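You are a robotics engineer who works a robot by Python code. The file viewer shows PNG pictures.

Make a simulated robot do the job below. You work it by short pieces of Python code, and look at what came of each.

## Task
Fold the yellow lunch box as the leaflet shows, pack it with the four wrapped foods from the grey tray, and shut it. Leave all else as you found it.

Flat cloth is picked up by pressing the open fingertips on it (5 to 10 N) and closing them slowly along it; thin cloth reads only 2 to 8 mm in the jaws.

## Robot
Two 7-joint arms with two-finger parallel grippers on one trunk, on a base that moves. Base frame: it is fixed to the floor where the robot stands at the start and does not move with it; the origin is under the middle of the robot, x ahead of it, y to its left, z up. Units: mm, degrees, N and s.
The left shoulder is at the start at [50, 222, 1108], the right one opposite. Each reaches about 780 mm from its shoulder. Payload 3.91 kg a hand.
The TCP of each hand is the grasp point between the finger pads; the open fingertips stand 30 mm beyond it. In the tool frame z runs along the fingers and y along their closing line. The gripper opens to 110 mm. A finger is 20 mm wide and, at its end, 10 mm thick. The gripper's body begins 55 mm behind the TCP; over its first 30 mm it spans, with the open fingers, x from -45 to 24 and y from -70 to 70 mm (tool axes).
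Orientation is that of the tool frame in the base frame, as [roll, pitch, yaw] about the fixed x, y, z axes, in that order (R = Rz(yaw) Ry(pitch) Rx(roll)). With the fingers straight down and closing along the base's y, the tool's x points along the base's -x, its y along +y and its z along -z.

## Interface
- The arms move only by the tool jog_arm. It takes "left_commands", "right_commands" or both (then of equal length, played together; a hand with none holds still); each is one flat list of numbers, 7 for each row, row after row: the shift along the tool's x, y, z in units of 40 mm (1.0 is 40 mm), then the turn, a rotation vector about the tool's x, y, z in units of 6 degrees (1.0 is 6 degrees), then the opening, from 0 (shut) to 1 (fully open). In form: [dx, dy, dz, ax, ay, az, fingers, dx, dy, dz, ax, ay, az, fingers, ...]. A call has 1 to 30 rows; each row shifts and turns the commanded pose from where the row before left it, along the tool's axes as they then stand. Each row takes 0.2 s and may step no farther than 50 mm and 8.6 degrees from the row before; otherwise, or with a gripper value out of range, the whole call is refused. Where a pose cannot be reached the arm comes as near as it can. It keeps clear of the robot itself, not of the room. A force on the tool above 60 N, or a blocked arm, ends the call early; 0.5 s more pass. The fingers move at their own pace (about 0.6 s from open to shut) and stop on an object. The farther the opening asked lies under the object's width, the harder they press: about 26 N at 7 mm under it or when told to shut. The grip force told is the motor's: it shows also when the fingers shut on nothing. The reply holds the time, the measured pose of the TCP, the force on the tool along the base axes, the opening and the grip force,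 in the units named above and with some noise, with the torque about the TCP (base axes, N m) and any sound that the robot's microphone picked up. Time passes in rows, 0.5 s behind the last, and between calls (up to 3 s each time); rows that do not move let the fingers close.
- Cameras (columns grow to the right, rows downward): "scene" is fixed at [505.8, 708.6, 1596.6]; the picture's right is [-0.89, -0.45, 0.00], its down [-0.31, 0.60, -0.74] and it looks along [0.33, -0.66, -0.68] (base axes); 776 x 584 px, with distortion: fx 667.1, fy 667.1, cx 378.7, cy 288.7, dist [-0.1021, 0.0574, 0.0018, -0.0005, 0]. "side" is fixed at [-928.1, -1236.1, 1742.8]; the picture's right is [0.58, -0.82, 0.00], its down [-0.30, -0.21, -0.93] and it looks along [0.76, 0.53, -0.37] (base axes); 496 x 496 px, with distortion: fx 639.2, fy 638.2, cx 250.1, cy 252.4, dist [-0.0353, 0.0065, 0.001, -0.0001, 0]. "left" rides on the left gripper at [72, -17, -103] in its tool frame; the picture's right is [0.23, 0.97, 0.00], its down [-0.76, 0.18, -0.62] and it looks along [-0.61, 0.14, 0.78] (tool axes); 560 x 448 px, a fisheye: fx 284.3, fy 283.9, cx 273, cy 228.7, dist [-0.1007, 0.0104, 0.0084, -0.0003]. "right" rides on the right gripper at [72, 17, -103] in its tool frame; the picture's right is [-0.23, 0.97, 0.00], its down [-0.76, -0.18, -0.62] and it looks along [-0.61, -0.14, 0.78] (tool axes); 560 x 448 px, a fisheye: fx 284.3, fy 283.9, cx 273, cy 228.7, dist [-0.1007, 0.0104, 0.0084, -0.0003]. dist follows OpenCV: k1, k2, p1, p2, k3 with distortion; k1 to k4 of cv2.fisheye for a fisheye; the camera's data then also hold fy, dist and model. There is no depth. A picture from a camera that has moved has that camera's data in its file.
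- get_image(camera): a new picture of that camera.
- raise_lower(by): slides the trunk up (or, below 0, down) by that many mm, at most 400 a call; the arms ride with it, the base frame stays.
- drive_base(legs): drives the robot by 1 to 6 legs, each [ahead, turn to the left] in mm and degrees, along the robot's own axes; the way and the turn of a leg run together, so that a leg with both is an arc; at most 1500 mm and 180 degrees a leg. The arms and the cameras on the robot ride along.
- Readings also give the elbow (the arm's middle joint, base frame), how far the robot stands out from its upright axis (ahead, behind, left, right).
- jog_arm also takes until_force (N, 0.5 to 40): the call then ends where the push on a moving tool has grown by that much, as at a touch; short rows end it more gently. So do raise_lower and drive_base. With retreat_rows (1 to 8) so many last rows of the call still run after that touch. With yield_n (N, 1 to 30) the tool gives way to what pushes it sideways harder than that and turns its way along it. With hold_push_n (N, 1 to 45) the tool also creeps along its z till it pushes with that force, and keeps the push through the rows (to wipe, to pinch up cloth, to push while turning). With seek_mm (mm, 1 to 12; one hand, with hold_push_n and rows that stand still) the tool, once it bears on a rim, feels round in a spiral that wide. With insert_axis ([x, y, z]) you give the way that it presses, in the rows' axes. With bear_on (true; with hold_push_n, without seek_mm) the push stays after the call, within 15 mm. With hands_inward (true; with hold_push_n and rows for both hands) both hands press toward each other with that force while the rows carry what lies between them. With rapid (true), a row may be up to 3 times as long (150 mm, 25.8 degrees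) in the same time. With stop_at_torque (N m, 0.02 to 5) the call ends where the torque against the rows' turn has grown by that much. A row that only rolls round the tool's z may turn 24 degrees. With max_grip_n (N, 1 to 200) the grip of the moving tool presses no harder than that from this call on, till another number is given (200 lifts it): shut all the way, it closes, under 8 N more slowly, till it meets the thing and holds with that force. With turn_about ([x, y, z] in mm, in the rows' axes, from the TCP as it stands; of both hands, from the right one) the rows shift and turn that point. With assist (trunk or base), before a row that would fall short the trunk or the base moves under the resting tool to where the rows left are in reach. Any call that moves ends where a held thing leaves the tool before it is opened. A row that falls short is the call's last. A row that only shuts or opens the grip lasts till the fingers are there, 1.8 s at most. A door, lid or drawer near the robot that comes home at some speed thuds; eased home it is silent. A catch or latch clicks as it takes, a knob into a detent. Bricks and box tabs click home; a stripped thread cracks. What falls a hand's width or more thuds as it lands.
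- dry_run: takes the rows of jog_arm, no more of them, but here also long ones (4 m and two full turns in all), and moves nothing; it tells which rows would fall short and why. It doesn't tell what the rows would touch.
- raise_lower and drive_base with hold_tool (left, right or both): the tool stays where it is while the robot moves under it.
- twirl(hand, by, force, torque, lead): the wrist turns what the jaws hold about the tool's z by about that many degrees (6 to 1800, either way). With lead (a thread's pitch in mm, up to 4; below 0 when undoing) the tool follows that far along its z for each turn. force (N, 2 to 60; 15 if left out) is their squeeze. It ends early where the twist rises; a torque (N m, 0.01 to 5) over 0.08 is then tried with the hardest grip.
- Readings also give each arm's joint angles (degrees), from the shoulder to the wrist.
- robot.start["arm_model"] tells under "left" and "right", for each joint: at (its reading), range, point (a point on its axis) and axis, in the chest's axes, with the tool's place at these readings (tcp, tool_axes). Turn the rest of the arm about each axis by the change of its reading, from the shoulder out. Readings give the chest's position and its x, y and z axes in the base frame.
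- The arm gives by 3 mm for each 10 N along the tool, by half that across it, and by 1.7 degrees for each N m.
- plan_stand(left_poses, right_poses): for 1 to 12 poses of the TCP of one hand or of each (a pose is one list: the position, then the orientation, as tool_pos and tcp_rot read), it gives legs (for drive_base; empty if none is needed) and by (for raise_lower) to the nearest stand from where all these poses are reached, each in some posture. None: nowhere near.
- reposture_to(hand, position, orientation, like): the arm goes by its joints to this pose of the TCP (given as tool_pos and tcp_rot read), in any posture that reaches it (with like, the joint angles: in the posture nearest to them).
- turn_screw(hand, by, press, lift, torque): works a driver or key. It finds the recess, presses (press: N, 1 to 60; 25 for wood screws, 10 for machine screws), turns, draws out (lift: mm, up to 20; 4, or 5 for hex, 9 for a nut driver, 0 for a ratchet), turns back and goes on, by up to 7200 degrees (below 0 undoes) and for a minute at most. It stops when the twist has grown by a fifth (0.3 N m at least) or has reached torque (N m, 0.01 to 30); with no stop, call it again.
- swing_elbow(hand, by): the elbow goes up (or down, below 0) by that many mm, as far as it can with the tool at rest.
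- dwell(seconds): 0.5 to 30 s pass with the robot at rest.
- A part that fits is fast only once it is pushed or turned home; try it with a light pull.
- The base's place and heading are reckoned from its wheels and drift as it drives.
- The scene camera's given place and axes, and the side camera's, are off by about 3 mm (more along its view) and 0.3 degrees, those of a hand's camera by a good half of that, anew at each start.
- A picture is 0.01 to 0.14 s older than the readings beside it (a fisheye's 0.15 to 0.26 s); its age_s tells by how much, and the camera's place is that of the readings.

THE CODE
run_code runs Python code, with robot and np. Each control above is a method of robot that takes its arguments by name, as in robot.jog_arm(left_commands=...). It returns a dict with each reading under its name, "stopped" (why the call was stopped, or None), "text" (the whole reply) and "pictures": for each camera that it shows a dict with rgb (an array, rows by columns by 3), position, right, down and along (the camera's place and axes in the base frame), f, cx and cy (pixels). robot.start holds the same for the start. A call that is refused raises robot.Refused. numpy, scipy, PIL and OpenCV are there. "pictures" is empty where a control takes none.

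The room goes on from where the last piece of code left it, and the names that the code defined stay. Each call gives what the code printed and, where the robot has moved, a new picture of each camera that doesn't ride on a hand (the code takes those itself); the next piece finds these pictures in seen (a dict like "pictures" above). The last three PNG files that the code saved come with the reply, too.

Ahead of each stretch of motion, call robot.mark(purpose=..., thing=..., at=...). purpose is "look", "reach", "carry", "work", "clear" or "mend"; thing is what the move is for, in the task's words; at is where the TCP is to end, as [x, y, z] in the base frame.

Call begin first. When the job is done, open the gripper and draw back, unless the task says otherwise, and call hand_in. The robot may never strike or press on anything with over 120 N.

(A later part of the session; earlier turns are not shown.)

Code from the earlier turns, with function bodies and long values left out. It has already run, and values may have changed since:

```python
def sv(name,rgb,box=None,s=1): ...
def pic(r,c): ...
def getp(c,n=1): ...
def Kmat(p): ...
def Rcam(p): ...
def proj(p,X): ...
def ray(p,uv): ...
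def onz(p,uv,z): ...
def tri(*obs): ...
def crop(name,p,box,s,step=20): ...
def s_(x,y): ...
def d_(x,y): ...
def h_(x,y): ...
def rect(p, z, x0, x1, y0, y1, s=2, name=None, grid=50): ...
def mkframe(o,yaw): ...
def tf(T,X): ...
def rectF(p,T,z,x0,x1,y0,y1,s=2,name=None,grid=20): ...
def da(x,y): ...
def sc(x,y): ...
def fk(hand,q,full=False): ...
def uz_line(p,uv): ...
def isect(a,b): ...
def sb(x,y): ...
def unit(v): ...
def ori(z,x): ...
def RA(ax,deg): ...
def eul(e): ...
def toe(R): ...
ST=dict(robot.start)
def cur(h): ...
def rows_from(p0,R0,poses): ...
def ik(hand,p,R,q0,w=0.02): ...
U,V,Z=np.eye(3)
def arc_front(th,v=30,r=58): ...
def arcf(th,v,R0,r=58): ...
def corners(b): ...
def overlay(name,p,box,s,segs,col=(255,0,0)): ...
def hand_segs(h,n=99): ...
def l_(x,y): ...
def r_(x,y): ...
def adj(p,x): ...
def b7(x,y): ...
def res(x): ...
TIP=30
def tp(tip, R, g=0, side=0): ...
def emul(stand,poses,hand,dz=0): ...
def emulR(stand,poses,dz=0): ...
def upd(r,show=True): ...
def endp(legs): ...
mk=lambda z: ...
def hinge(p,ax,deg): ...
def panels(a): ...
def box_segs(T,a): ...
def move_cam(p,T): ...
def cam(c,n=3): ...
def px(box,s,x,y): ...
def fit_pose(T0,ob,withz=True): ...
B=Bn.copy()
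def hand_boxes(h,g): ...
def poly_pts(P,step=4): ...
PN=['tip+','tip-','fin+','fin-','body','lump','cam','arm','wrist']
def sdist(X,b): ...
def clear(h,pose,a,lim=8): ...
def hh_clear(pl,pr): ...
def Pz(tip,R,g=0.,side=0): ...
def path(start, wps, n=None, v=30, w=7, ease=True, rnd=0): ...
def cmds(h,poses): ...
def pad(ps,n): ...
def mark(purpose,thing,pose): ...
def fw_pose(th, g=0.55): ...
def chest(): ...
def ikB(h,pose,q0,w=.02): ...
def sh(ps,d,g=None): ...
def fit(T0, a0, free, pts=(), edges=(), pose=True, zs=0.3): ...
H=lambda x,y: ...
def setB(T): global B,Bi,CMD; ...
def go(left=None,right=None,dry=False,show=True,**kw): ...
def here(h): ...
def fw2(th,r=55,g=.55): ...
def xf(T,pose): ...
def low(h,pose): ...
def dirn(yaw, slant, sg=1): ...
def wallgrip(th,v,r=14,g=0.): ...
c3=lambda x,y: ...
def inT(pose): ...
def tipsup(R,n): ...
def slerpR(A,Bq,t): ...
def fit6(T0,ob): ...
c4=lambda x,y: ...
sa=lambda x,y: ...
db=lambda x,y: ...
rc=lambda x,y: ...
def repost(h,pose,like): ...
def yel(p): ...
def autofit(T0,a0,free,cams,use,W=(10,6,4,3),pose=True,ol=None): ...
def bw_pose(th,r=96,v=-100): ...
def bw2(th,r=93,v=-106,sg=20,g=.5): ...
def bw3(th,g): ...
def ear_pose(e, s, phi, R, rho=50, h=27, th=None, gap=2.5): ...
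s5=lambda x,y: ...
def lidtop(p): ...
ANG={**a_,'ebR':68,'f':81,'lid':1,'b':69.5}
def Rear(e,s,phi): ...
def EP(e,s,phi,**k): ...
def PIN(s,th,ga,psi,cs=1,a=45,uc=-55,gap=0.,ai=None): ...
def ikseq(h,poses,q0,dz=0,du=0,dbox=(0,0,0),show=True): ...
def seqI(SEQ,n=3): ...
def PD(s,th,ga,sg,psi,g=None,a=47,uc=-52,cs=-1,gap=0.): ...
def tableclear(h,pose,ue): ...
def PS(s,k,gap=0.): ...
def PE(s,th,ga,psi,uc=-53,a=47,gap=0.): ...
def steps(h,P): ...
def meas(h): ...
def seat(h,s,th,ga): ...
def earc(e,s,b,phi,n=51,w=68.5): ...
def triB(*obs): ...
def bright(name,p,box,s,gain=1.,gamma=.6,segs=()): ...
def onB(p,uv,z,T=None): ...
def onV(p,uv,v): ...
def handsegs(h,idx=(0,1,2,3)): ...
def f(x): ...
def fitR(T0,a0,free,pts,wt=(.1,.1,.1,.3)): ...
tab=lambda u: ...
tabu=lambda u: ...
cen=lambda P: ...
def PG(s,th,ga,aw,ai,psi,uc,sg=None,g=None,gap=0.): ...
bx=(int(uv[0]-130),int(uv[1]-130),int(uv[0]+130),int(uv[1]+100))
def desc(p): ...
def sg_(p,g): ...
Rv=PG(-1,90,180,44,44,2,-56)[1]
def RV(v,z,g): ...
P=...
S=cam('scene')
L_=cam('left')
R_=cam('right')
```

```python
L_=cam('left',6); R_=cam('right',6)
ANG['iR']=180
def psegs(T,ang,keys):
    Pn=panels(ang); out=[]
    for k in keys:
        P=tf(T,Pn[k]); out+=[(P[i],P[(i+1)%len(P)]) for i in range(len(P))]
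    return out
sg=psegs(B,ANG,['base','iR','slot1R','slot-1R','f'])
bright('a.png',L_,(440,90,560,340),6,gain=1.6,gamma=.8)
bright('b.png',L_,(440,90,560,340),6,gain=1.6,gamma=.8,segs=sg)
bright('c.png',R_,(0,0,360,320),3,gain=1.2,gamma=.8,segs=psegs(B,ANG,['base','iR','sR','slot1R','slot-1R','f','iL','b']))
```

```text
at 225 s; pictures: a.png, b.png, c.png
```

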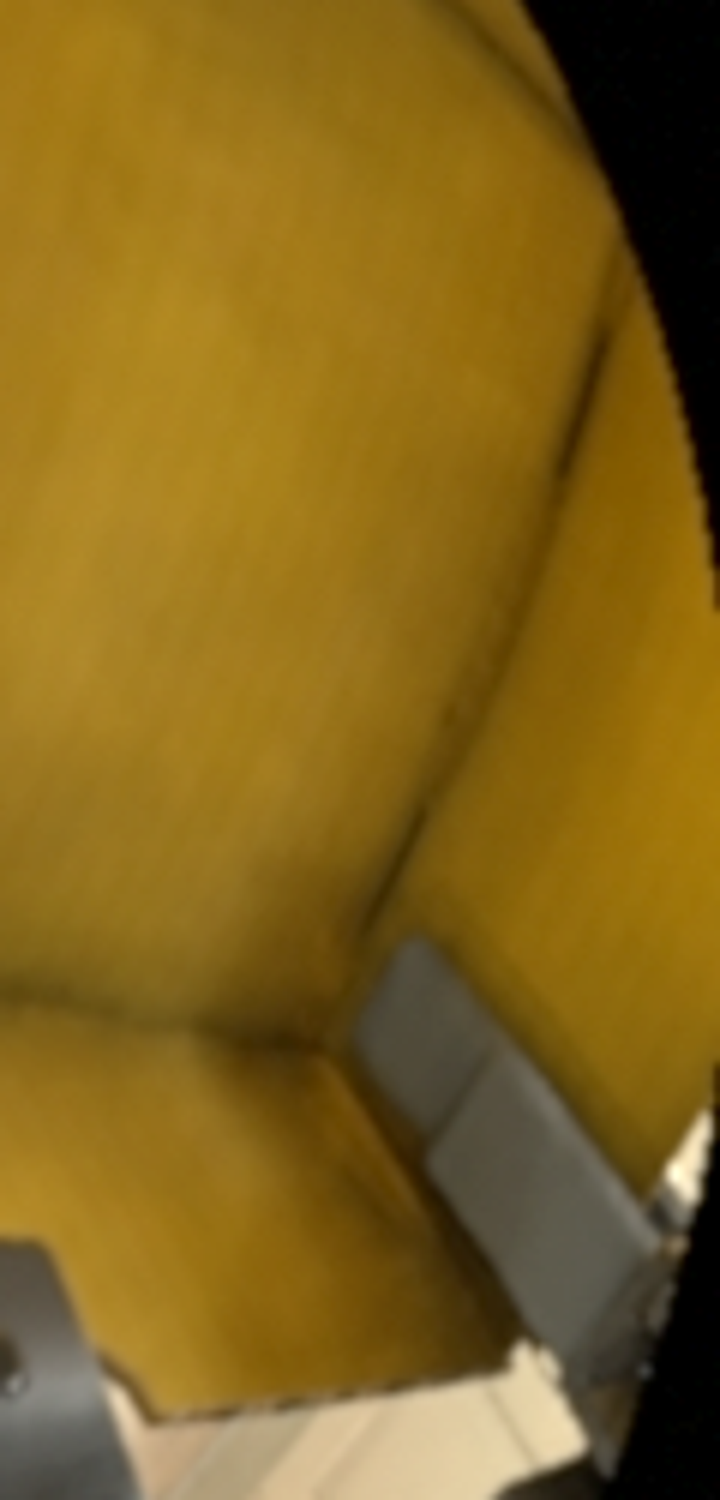

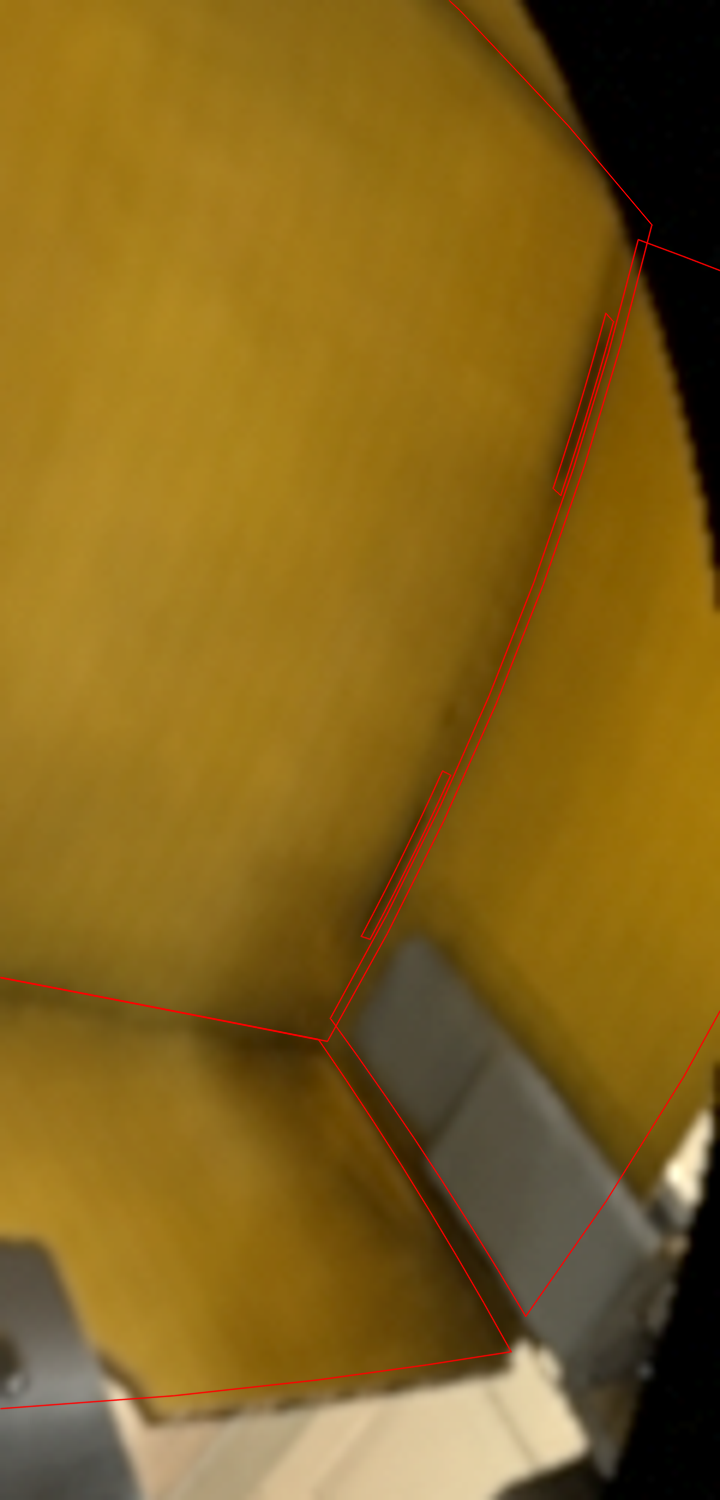

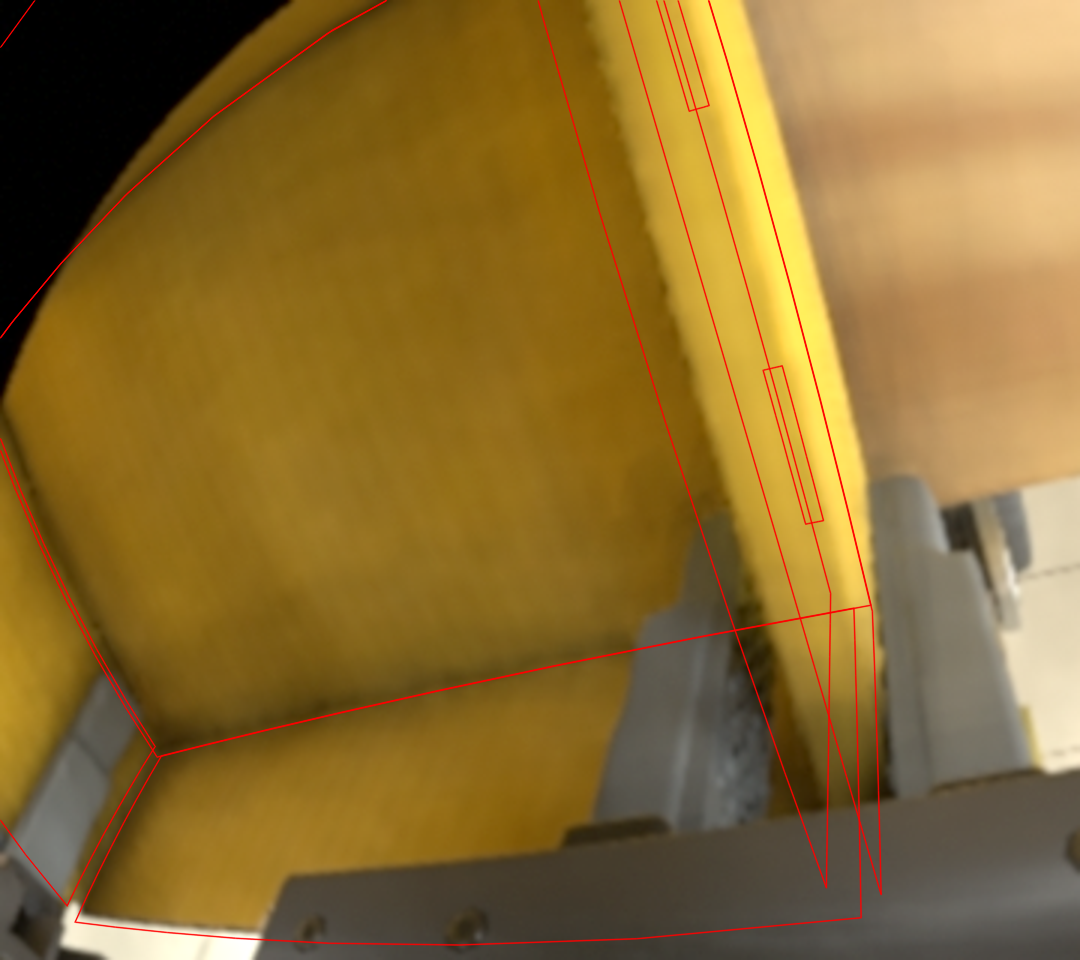

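```python
def RV2(v,z,roll,g=0): return Pz([-56,v,z],RA(U,roll)@Rv,g/110)
hl=here('left')
P=[RV2(-122.5,11.5,1),RV2(-125,12.5,2),RV2(-126.5,12.5,2),RV2(-126.5,12.5,2),RV2(-126.5,12.5,2)]
PL=[sh(hl,[0,1.5,0]),sh(hl,[0,3,0]),sh(hl,[0,4,0])]
print(steps('right',P))
mark('work','right inner panel of the lunch box',P[-1])
r=go(left=PL,right=P,until_force=25)
R_=cam('right'); L_=cam('left')
overlay('b.png',R_,(0,0,560,448),2,[])
```

```text
[(3, np.float64(1.0)), (3, np.float64(1.0)), (2, np.float64(0.0)), (0, np.float64(0.0)), (0, np.float64(0.0))]
t=225.7 stop=None
 l tip(B)=[-49.9 117.8   9.5] F(B)=[ -0.4 -15.3   0.8] T=[0.14 0.05 0.2 ] open=9.2 gf=19.3 q=[  82   38 -111  121 -118   71   85]
 r tip(B)=[ -57.2 -122.8   14. ] F(B)=[-0.7 15.3 -1.1] T=[-0.53  0.05 -0.11] open=10.3 gf=25.6 q=[  68   42  -95  123 -117   81   88]
  > left joints allow a turn about the tool's z of: [270.0, -130.0]
  > right joints allow a turn about the tool's z of: [90.0, -270.0]
  > stops so far: 1, the hardest at 63 N
   left meas-cmd [-1.5 -6.7  1.9] [-0.3 -0.1 -0.1]
   left meanF [ -0.58 -14.52   0.95]
   right meas-cmd [-1.   3.6  1.5] [0.1 0.4 0.1]
   right meanF [-0.18 14.59 -0.53]
at 226 s; pictures: scene, side, b.png
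```

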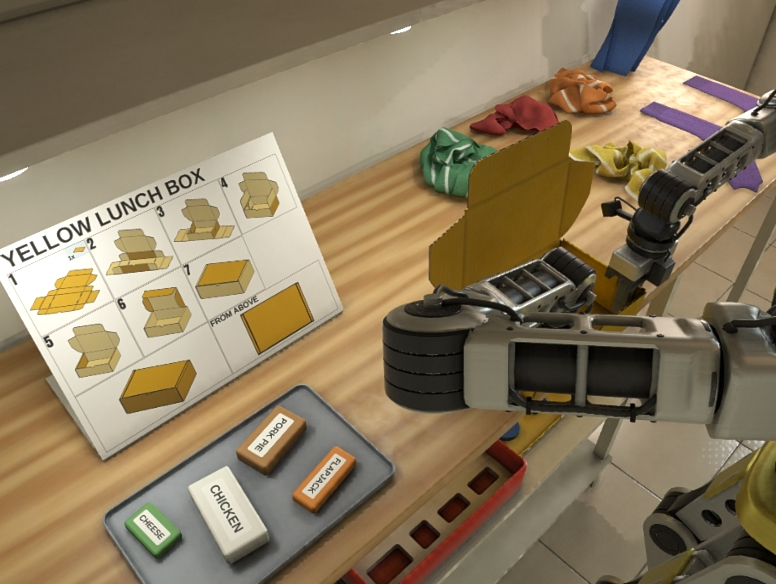

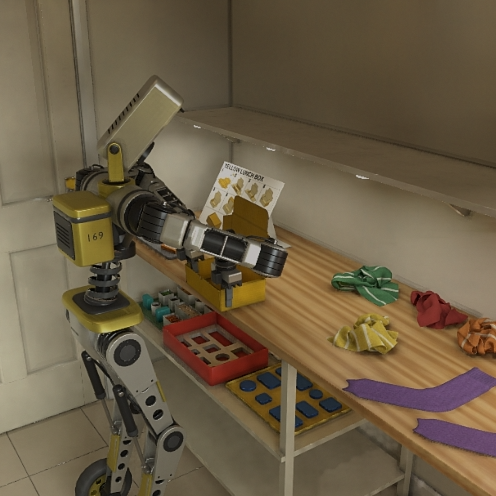

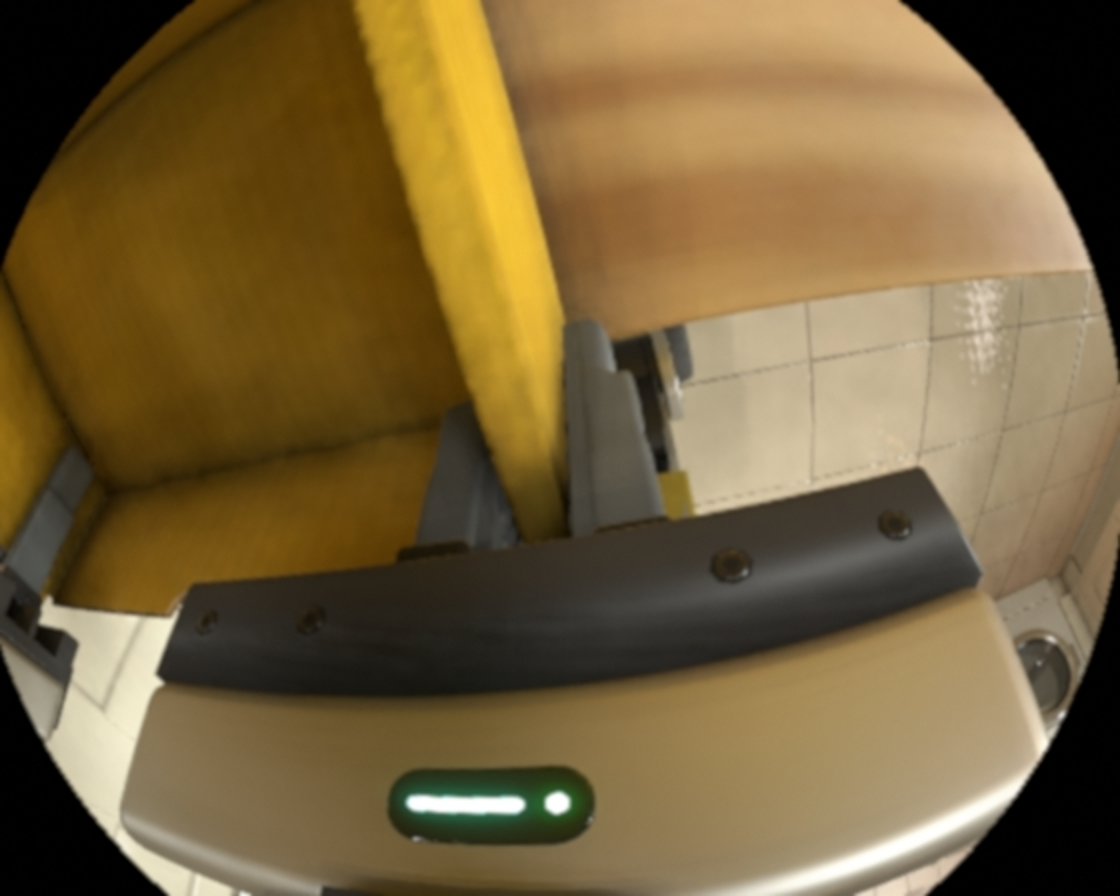

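```python
print(PN)
pr=meas('right')
for nm,xx in (('camU',U),('camZ',Z)):
  for yaw in (4,12,20):
    for sl in (15,20):
        R=ori(dirn(yaw,sl,-1),xx); p=Pz([8,-123,80],R,0)
        q,e=ikB('left',p,ST['left_joint angles'])
        print(nm,yaw,sl,hh_clear(p,pr),hh_clear(sh(p,[0,0,15]),pr),clear('left',p,ANG,10),np.round(q).astype(int),round(e))
```

```text
['tip+', 'tip-', 'fin+', 'fin-', 'body', 'lump', 'cam', 'arm', 'wrist']
camU 4 15 (22, 'body', 'body') (26, 'body', 'body') ['cam/b 4', 'cam/lid -9', 'tip-/ebR 4', 'tip+/sR 7', 'tip-/sR 2', 'tip+/spR 7', 'tip-/spR -2', 'tip+/iR 9', 'tip-/iR -1'] [ 36  23 -63  93 -75  37  22] 0
camU 4 20 (19, 'body', 'body') (22, 'body', 'body') ['cam/lid -8', 'tip-/ebR 4', 'tip+/sR 7', 'tip-/sR 2', 'tip+/spR 7', 'tip-/spR -1', 'tip+/iR 9', 'tip-/iR -1'] [ 43  25 -70  95 -79  34  31] 0
camU 12 15 (11, 'body', 'body') (16, 'body', 'body') ['cam/lid 7', 'tip-/ebR 5', 'tip+/sR 7', 'tip-/sR 1', 'tip+/spR 7', 'tip-/spR -2', 'tip+/iR 9', 'tip-/iR -1'] [  69   27 -109   99 -123   -9   94] 0
camU 12 20 (8, 'body', 'body') (12, 'body', 'body') ['cam/lid 8', 'tip-/ebR 5', 'tip+/sR 7', 'tip-/sR 1', 'tip+/spR 7', 'tip-/spR -2', 'tip+/iR 9', 'tip-/iR -1'] [ 52  29 -85 101 -92  16  50] 0
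camU 20 15 (3, 'body', 'body') (9, 'body', 'body') ['tip-/ebR 6', 'tip+/sR 7', 'tip-/sR -1', 'tip+/spR 7', 'tip-/spR -2', 'tip+/iR 9', 'tip-/iR -1'] [  44   29  -82  104 -131    9   84] 0
camU 20 20 (4, 'body', 'body') (5, 'body', 'body') ['tip-/ebR 6', 'tip+/sR 7', 'tip-/sR 0', 'tip+/spR 7', 'tip-/spR -2', 'tip+/iR 9', 'tip-/iR -1'] [  47   29  -83  106 -135   16   89] 0
camZ 4 15 (20, 'body', 'body') (21, 'body', 'body') ['tip+/ebR 8', 'tip-/ebR 4', 'tip+/sR 2', 'tip-/sR 2', 'tip+/spR -2', 'tip-/spR -1', 'tip+/iR -1', 'tip-/iR -1'] [  72   24 -112   93 -159  -18   44] 0
camZ 4 20 (16, 'body', 'body') (17, 'body', 'body') ['tip+/ebR 8', 'tip-/ebR 4', 'tip+/sR 2', 'tip-/sR 3', 'tip+/spR -1', 'tip-/spR -1', 'tip+/iR -1', 'tip-/iR -1'] [  78   23 -116   95 -158  -14   47] 0
camZ 12 15 (11, 'body', 'body') (11, 'body', 'body') ['tip+/ebR 8', 'tip-/ebR 4', 'tip+/sR 1', 'tip-/sR 2', 'tip+/spR -2', 'tip-/spR -1', 'tip+/iR -1', 'tip-/iR -1'] [  63   28 -102   99 -160   -6   40] 0
camZ 12 20 (7, 'body', 'body') (7, 'body', 'body') ['tip+/ebR 8', 'tip-/ebR 5', 'tip+/sR 1', 'tip-/sR 3', 'tip+/spR -1', 'tip-/spR -1', 'tip+/iR -1', 'tip-/iR -1'] [ 53  29 -86 101 -91  15 -36] 0
camZ 20 15 (0, 'body', 'body') (1, 'body', 'body') ['body/f 9', 'tip+/ebR 8', 'tip-/ebR 5', 'tip+/sR -1', 'tip-/sR 2', 'tip+/spR -1', 'tip-/spR -2', 'tip+/iR -1', 'tip-/iR -2'] [  51   30  -90  104 -161    6   33] 0
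camZ 20 20 (-4, 'body', 'body') (-3, 'body', 'body') ['tip+/ebR 8', 'tip-/ebR 6', 'tip+/sR 0', 'tip-/sR 3', 'tip+/spR -1', 'tip-/spR -1', 'tip+/iR -0', 'tip-/iR -1'] [  57   29  -95  106 -161   11   39] 0
at 226 s; pictures: none, as the robot has not moved
```

```python
ml=meas('left')
def lowest(p):
    C=np.array([p[0]+p[1]@[x,y,30] for x in(-10,10) for y in(-10-p[2]*55,10+p[2]*55)]); return C[np.argsort(C[:,2])][:2]
for roll,yaw in ((0,10),(25,8),(45,6),(90,4)):
    z=dirn(yaw,20,-1); R=ori(z,U); R=RA(z,roll)@R
    if R[2,0]<0: R=RA(z,-2*roll)@R
    p1=Pz([7,-123,92],R,0)
    up_=sh(ml,[0,0,82],30/110)
    P=path(sh(ml,[0,0,0],30/110),[up_,p1],v=40,w=8,rnd=15)
    qs=ikseq('left',P,ST['left_joint angles'],show=False)
    print('roll',roll,len(P),'x',np.round(R[:,0],2),'low',np.round(lowest(p1),1).tolist())
    print('  maxerr',max(e for q,e in qs),'q',[np.round(q).astype(int).tolist() for q,e in qs[::3]+[qs[-1]]])
    print('  ',[hh_clear(p,pr)[0] for p in P[-4:]],hh_clear(sh(p1,[0,0,-15]),pr),[clear('left',p,ANG,12) for p in P[4:]], clear('left',sh(p1,[0,0,-15]),ANG,12))
```

```text
roll 0 13 x [0.99 0.15 0.06] low [[-2.9, -121.1, 82.1], [16.9, -118.0, 83.2]]
  maxerr 0.015110955632712322 q [[84, 39, -110, 123, -115, 73, 85], [86, 39, -103, 123, -108, 68, 84], [78, 40, -98, 120, -108, 49, 81], [67, 36, -94, 111, -104, 27, 72], [55, 29, -87, 101, -84, 16, 46], [55, 29, -87, 101, -84, 16, 46]]
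   [16, 19, 19, 14] (8, 'body', 'body') [[], [], [], [], [], [], [], ['cam/lid 8', 'tip-/spR 10', 'tip-/iR 10'], ['cam/lid 5', 'tip-/sR 10', 'tip-/spR 10', 'tip-/iR 11']] ['cam/lid 4', 'tip-/efR 8', 'tip+/ebR 11', 'tip-/ebR 3', 'tip+/sR 4', 'tip-/sR 0', 'tip+/spR 4', 'tip-/spR -4', 'tip+/iR 6', 'tip-/iR -4']
roll 25 13 x [ 0.9  -0.03  0.44] low [[2.2, -119.0, 79.3], [20.2, -119.7, 88.1]]
  maxerr 0.021886004158002903 q [[84, 39, -110, 123, -115, 73, 85], [86, 39, -104, 125, -111, 68, 83], [79, 40, -100, 122, -114, 47, 74], [71, 35, -99, 112, -108, 23, 58], [54, 29, -85, 100, -78, 19, 14], [54, 29, -85, 100, -78, 19, 14]]
   [13, 15, 15, 9] (8, 'body', 'body') [[], [], [], [], [], [], ['cam/lid 9'], ['cam/lid 3', 'tip-/spR 9', 'tip-/iR 9'], ['cam/lid 0', 'tip-/sR 8', 'tip-/spR 7', 'tip-/iR 7']] ['cam/lid -1', 'tip-/efR 10', 'tip-/ebR 4', 'tip+/sR 1', 'tip-/sR 1', 'tip+/spR 1', 'tip-/spR -5', 'tip+/iR 2', 'tip-/iR -5']
roll 45 14 x [ 0.7  -0.18  0.69] low [[7.0, -118.1, 78.7], [-7.1, -124.3, 91.5]]
  maxerr 0.03890405338818121 q [[84, 39, -110, 123, -115, 73, 85], [87, 39, -105, 125, -112, 69, 82], [81, 40, -102, 123, -119, 49, 72], [76, 37, -102, 115, -116, 26, 55], [58, 30, -88, 101, -77, 20, -4], [54, 28, -84, 98, -73, 22, -12]]
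   [11, 14, 16, 12] (10, 'body', 'body') [[], [], [], [], [], [], [], [], ['cam/lid 10', 'tip-/spR 9', 'tip-/iR 9'], ['cam/lid 7', 'tip-/sR 8', 'tip-/spR 6', 'tip-/iR 6']] ['cam/lid 5', 'tip+/ebR 12', 'tip-/ebR 3', 'tip+/sR 1', 'tip-/sR 2', 'tip+/spR -1', 'tip-/spR -4', 'tip+/iR -0', 'tip-/iR -5']
roll 90 17 x [ 0.   -0.34  0.94] low [[-3.0, -120.2, 82.4], [17.0, -119.0, 82.8]]
  maxerr 0.0035691892193577637 q [[84, 39, -110, 123, -115, 73, 85], [88, 39, -106, 127, -115, 71, 81], [84, 39, -107, 128, -128, 56, 70], [82, 39, -108, 125, -136, 37, 57], [81, 34, -112, 114, -141, 13, 44], [82, 24, -119, 99, -147, -11, 39], [82, 23, -119, 97, -148, -14, 39]]
   [16, 18, 20, 17] (17, 'body', 'body') [[], [], [], [], [], [], [], [], [], [], [], ['tip+/spR 10', 'tip-/spR 10', 'tip+/iR 10', 'tip-/iR 10'], ['tip+/sR 10', 'tip-/sR 11', 'tip+/spR 10', 'tip-/spR 10', 'tip+/iR 11', 'tip-/iR 11']] ['tip+/efR 8', 'tip+/ebR 5', 'tip-/ebR 2', 'tip+/sR 1', 'tip-/sR 2', 'tip+/spR -4', 'tip-/spR -4', 'tip+/iR -4', 'tip-/iR -4']
at 226 s; pictures: none, as the robot has not moved
```

```python
setB(B@mkframe([0,-2.5,0],0))
ml=meas('left'); ml=(ml[0]+[0,0.8,-1.5],ml[1],0.)
Rpz=ori(dirn(4,20,-1),Z)
p1=Pz([8,-120.5,90],Rpz,0)
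up_=sh(ml,[0,0,84],28/110)
PL=[ml,sh(ml,[0,0,0],28/110)]+path(sh(ml,[0,0,0],28/110),[up_,p1],v=40,w=8,rnd=15)
PL=[(p,R,28/110 if 0<i<7 else 0.) for i,(p,R,g) in enumerate(PL)]
PR=[Pz([-56.5,-121.3,11],Rv,0)]
print(steps('left',PL)); print([clear('left',p,ANG,5) for p in PL])
go(left=PL,right=PR,dry=True)
```

```text
box in table frame [-38.28 114.31   0.  ] yaw -3.3
[(6, np.float64(0.3)), (0, np.float64(0.0)), (21, np.float64(0.0)), (31, np.float64(0.0)), (15, np.float64(2.6)), (15, np.float64(7.6)), (16, np.float64(7.6)), (16, np.float64(7.6)), (16, np.float64(7.6)), (16, np.float64(7.6)), (15, np.float64(7.6)), (15, np.float64(7.6)), (17, np.float64(7.6)), (17, np.float64(7.6)), (17, np.float64(7.6)), (17, np.float64(7.6)), (17, np.float64(7.6)), (12, np.float64(5.7)), (6, np.float64(2.7))]
[['tip+/efL -1', 'tip-/efL 1', 'fin+/efL -1', 'fin-/efL 1', 'tip+/sL 2', 'tip-/sL -3', 'fin+/sL 2', 'fin-/sL -3', 'fin+/spL -4', 'fin-/spL -3', 'tip+/iL -5', 'tip-/iL 4', 'fin+/iL -5', 'fin-/iL 4'], [], [], [], ['tip-/efL -1', 'tip-/sL -4', 'tip-/spL -4', 'tip-/iL 3'], ['tip-/spL 2', 'tip-/iL 2'], [], [], [], [], [], [], [], [], [], [], [], [], []]
19 rows: every row is in reach
at 226 s; pictures: scene, side
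```

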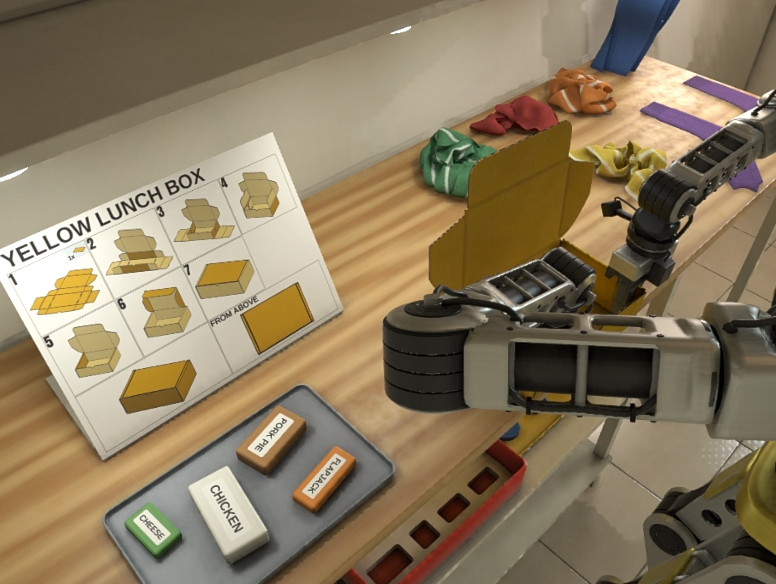

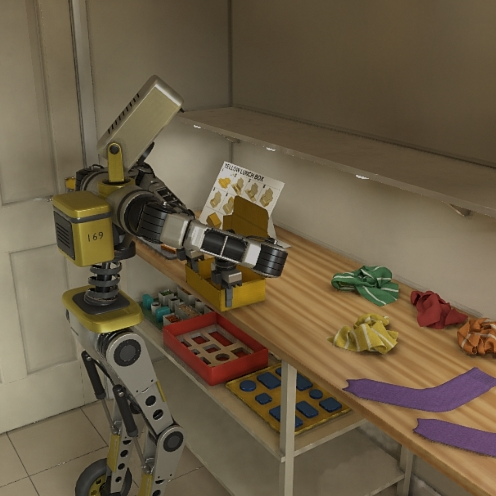

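```python
up_=sh(ml,[0,0,104],28/110)
PL=[ml,sh(ml,[0,0,0],28/110)]+path(sh(ml,[0,0,0],28/110),[up_,p1],v=42,w=8.2,rnd=0)
PL=[(p,R,28/110 if 0<i<9 else 0.) for i,(p,R,g) in enumerate(PL)]
print(steps('left',PL)); cl=[clear('left',p,ANG,7) for p in PL[1:]]; print(cl)
print([np.round(p[0]+30*p[1][:,2]).tolist() for p in PL[:8]])
assert not any(cl[2:])
mark('reach','spine of the right side wall',p1)
r=go(left=PL,right=PR)
S=cam('scene'); L_=cam('left'); R_=cam('right')
sg=psegs(B,ANG,['base','iR','sR','f','iL','sL','b','lid'])
overlay('a.png',S,bx,4,sg)
overlay('b.png',R_,(0,0,560,448),2,psegs(B,ANG,['spR']))
overlay('c.png',L_,(0,0,560,448),2,psegs(B,ANG,['spR','iR','base']))
```

```text
[(6, np.float64(0.3)), (0, np.float64(0.0)), (22, np.float64(0.0)), (40, np.float64(0.0)), (40, np.float64(0.0)), (16, np.float64(7.5)), (17, np.float64(7.8)), (17, np.float64(7.8)), (17, np.float64(7.8)), (17, np.float64(7.8)), (17, np.float64(7.8)), (17, np.float64(7.8)), (17, np.float64(7.8)), (17, np.float64(7.8)), (17, np.float64(7.8)), (17, np.float64(7.8)), (17, np.float64(7.8)), (13, np.float64(5.9)), (6, np.float64(2.7))]
[['tip+/base 7'], [], [], [], [], [], [], [], [], [], [], [], [], [], [], [], [], []]
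[[-50.0, 121.0, 8.0], [-50.0, 121.0, 8.0], [-50.0, 121.0, 30.0], [-50.0, 121.0, 70.0], [-50.0, 121.0, 110.0], [-44.0, 103.0, 109.0], [-38.0, 84.0, 107.0], [-32.0, 65.0, 105.0]]
t=230.3 stop=None
 l tip(B)=[   3.8 -119.9   90.9] F(B)=[-0.5 -0.4  0.1] T=[ 0.01 -0.01  0.03] open=0.0 gf=19.4 q=[  84   21 -123   97 -136  -16   31]
 r tip(B)=[ -56.2 -121.2   14.3] F(B)=[ 0.4 -0.2  2.5] T=[-0.09  0.07 -0.02] open=8.9 gf=22.4 q=[  68   41  -95  122 -116   83   89]
  > left joints allow a turn about the tool's z of: [220.0, -160.0]
  > right joints allow a turn about the tool's z of: [110.0, -270.0]
  > stops so far: 1, the hardest at 63 N
   left meas-cmd [-4.1  0.6  1. ] [ 0.2 -0.1 -0.2]
   right meas-cmd [0.4 0.1 3.3] [ 0.   0.3 -0. ]
at 230 s; pictures: scene, side, a.png, b.png, c.png
```

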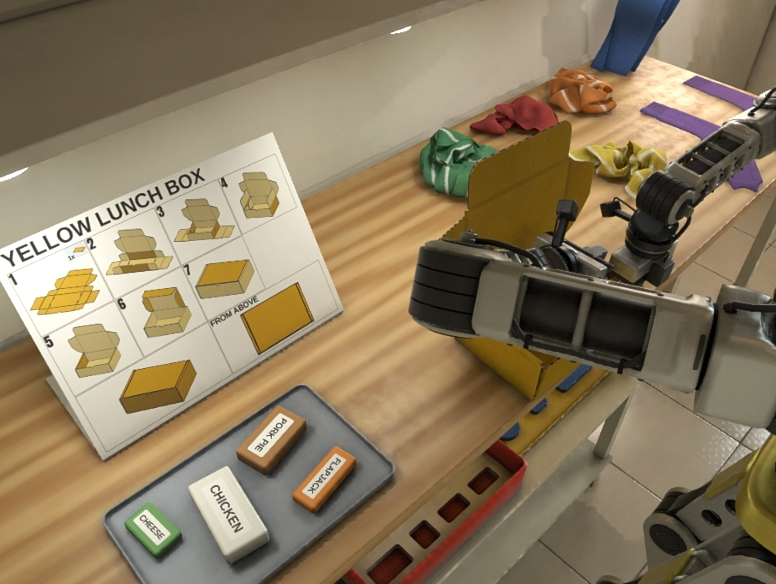

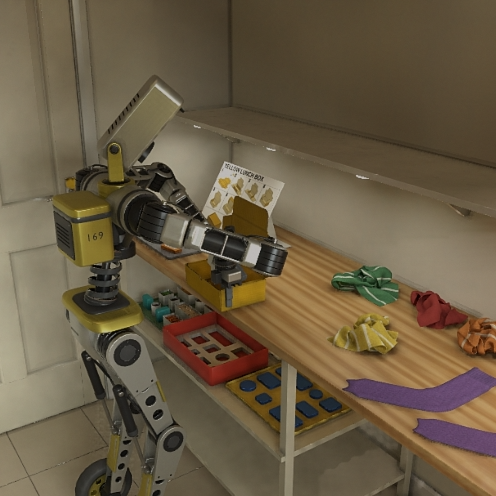

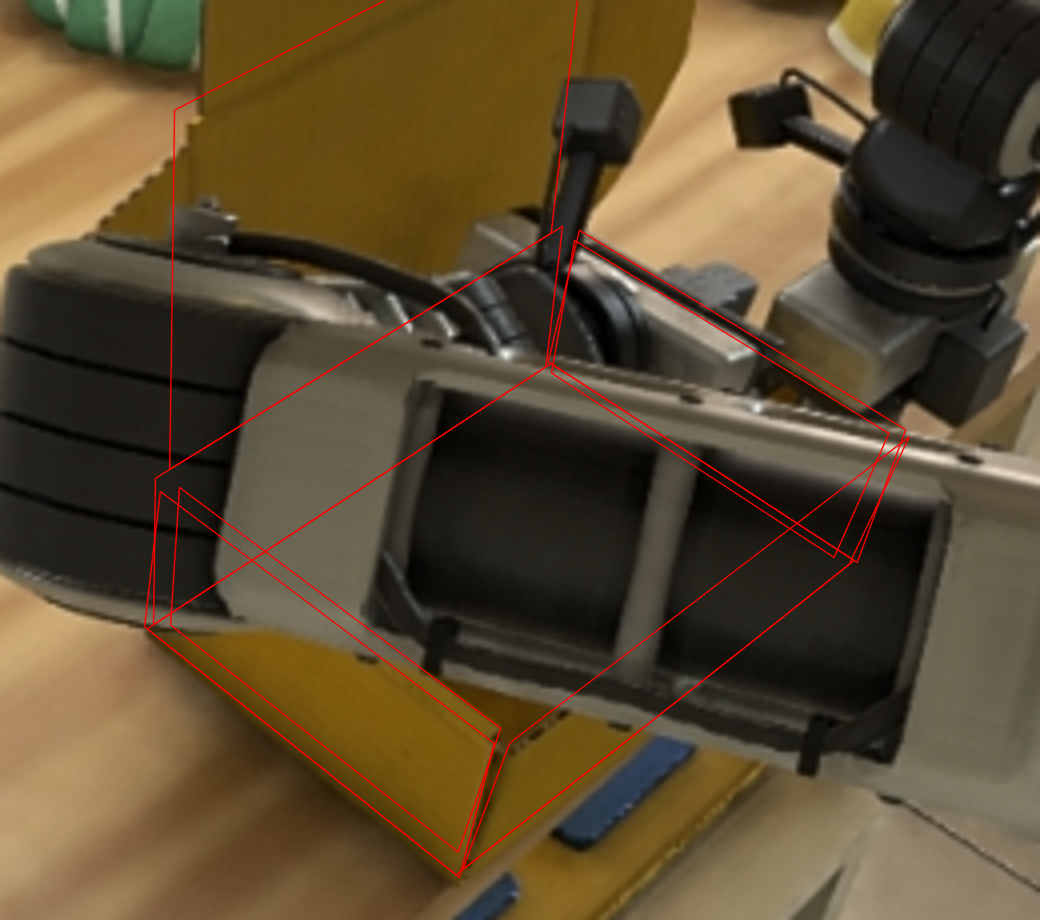

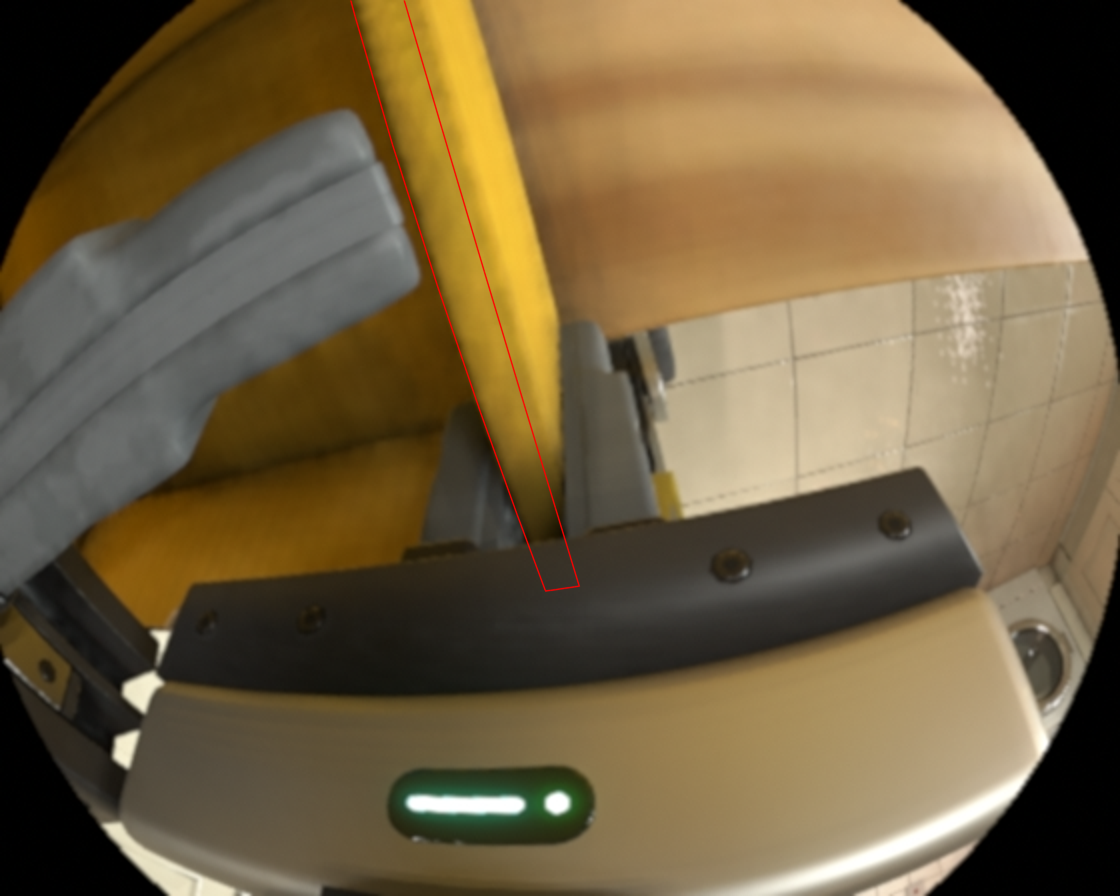

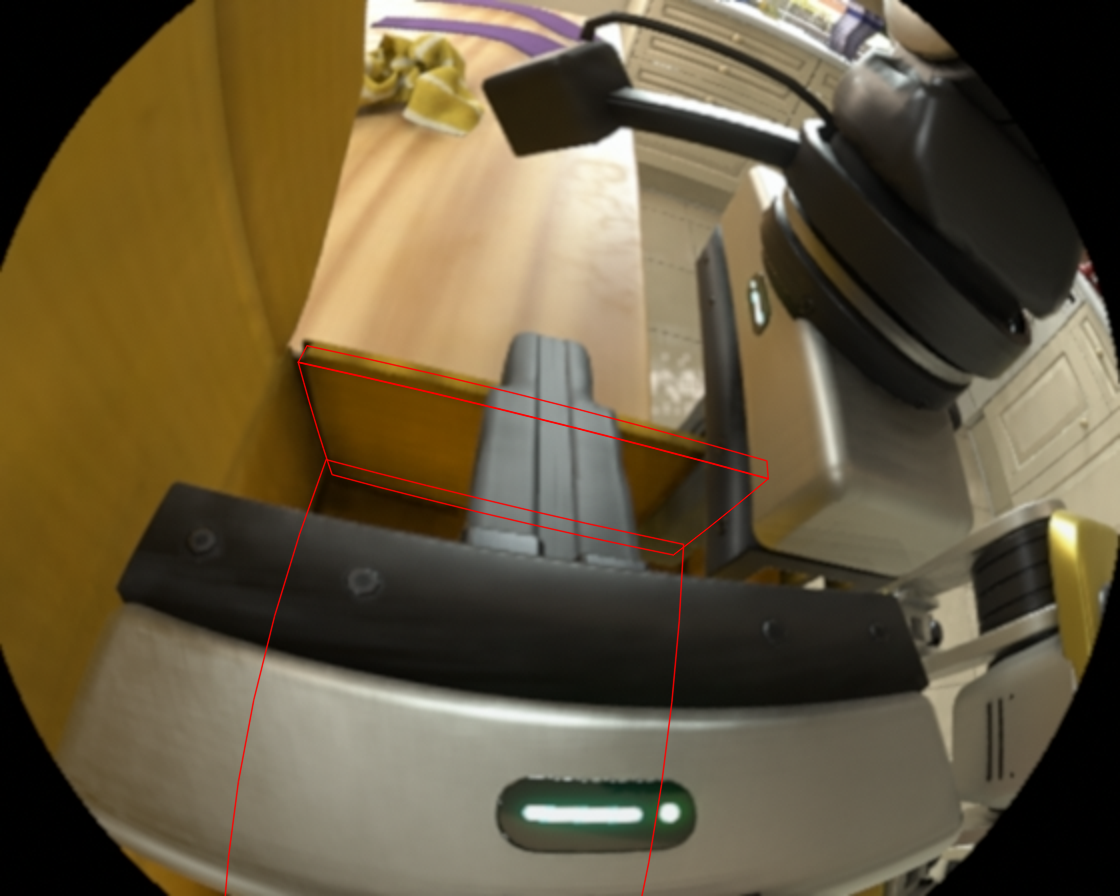

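```python
PL=[Pz([9,-123,z],Rpz,0) for z in (86,82,78,74,70,66,63,60)]
mark('work','spine of the right side wall',PL[-1])
r=go(left=PL,until_force=28)
L_=cam('left'); R_=cam('right')
overlay('b.png',R_,(0,0,560,448),2,[])
bright('c.png',L_,(120,140,420,320),4)
```

```text
t=232.3 stop=stopped in row 8 (left hand): the force on the tool changed by as much as was asked; the commanded pose now lies on the row's line, as far along as the tool got
 l tip(B)=[   8.2 -128.    84.4] F(B)=[-0.1  0.1  2.3] T=[-0.06 -0.04  0.03] open=0.0 gf=19.9 q=[  80   20 -121   93 -140  -19   31]
 r tip(B)=[ -56.1 -121.3   13.8] F(B)=[-1.1  2.1  2.4] T=[-0.14 -0.01  0.  ] open=9.0 gf=22.3 q=[  68   41  -95  122 -117   82   88]
  > left joints allow a turn about the tool's z of: [220.0, -160.0]
  > stops so far: 1, the hardest at 63 N
  > stopped in row 8 (left hand): the force on the tool changed by as much as was asked; the commanded pose now lies on the row's line, as far along as the tool got
   left meas-cmd [0. 0. 0.] [0. 0. 0.]
at 232 s; pictures: scene, side, b.png, c.png
```

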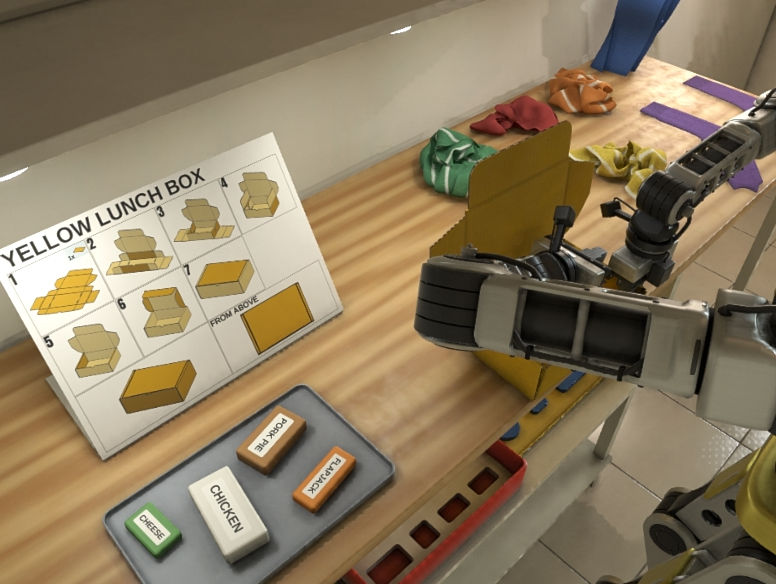

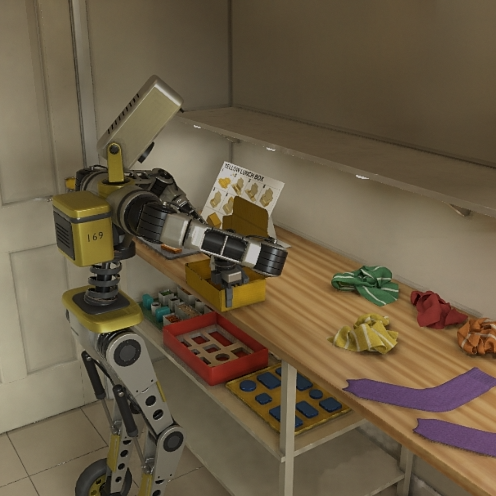

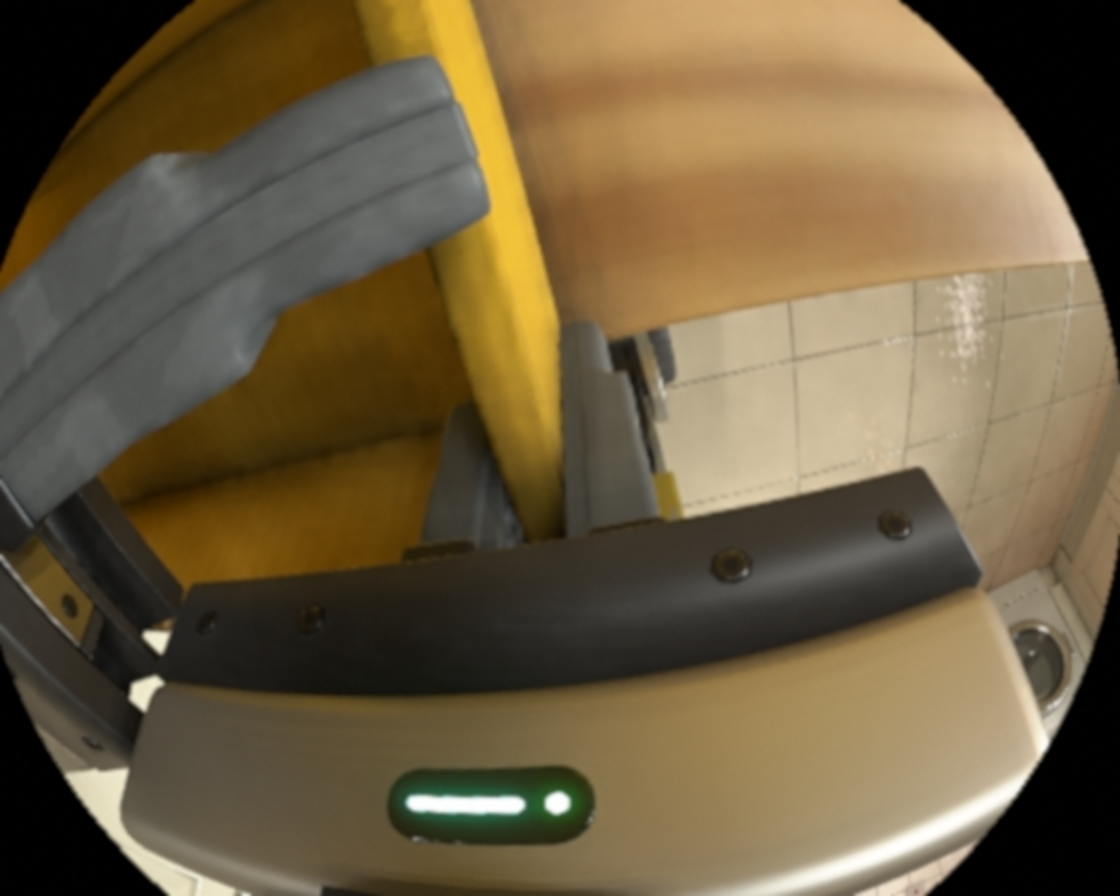

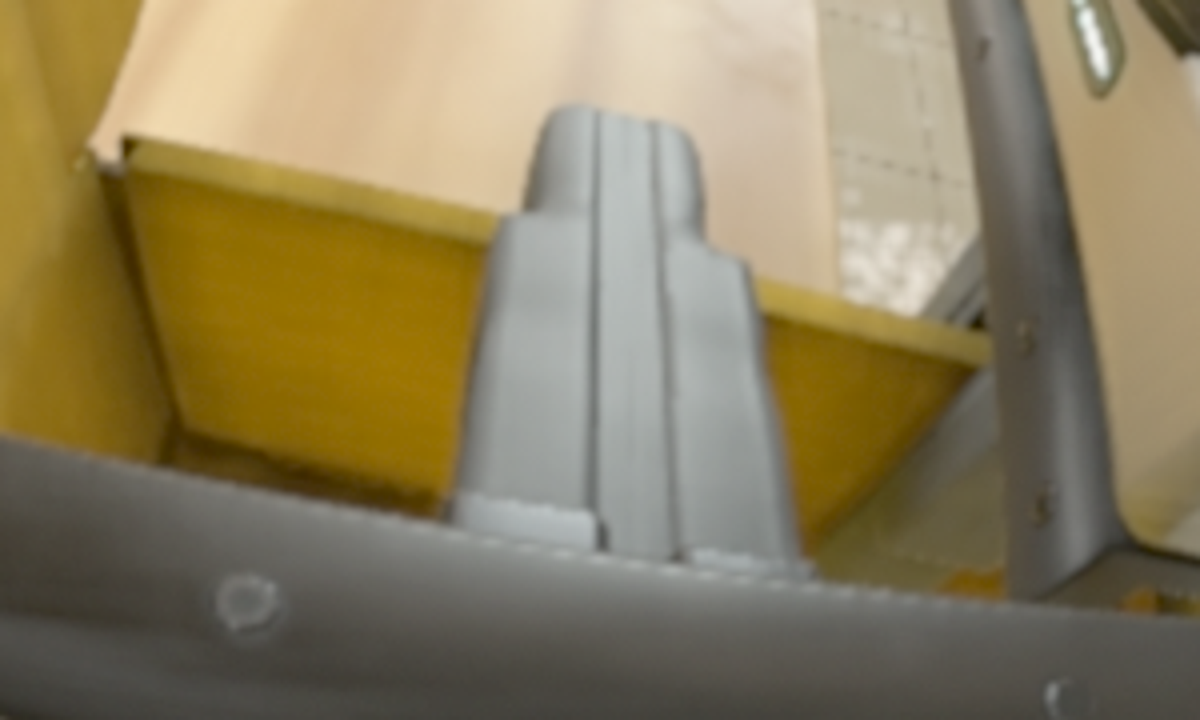

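```python
L_=cam('left',8); R_=cam('right',8)
bright('a.png',L_,(135,165,255,285),8,gain=1.5,gamma=.7)
bright('b.png',L_,(135,165,255,285),8,gain=1.5,gamma=.7,segs=psegs(B,ANG,['spR','iR','slot1R','slot-1R']))
print(lowest(meas('left')))
```

```text
[[  -1.92 -125.52   74.82]
 [  18.05 -124.37   74.96]]
at 232 s; pictures: a.png, b.png
```

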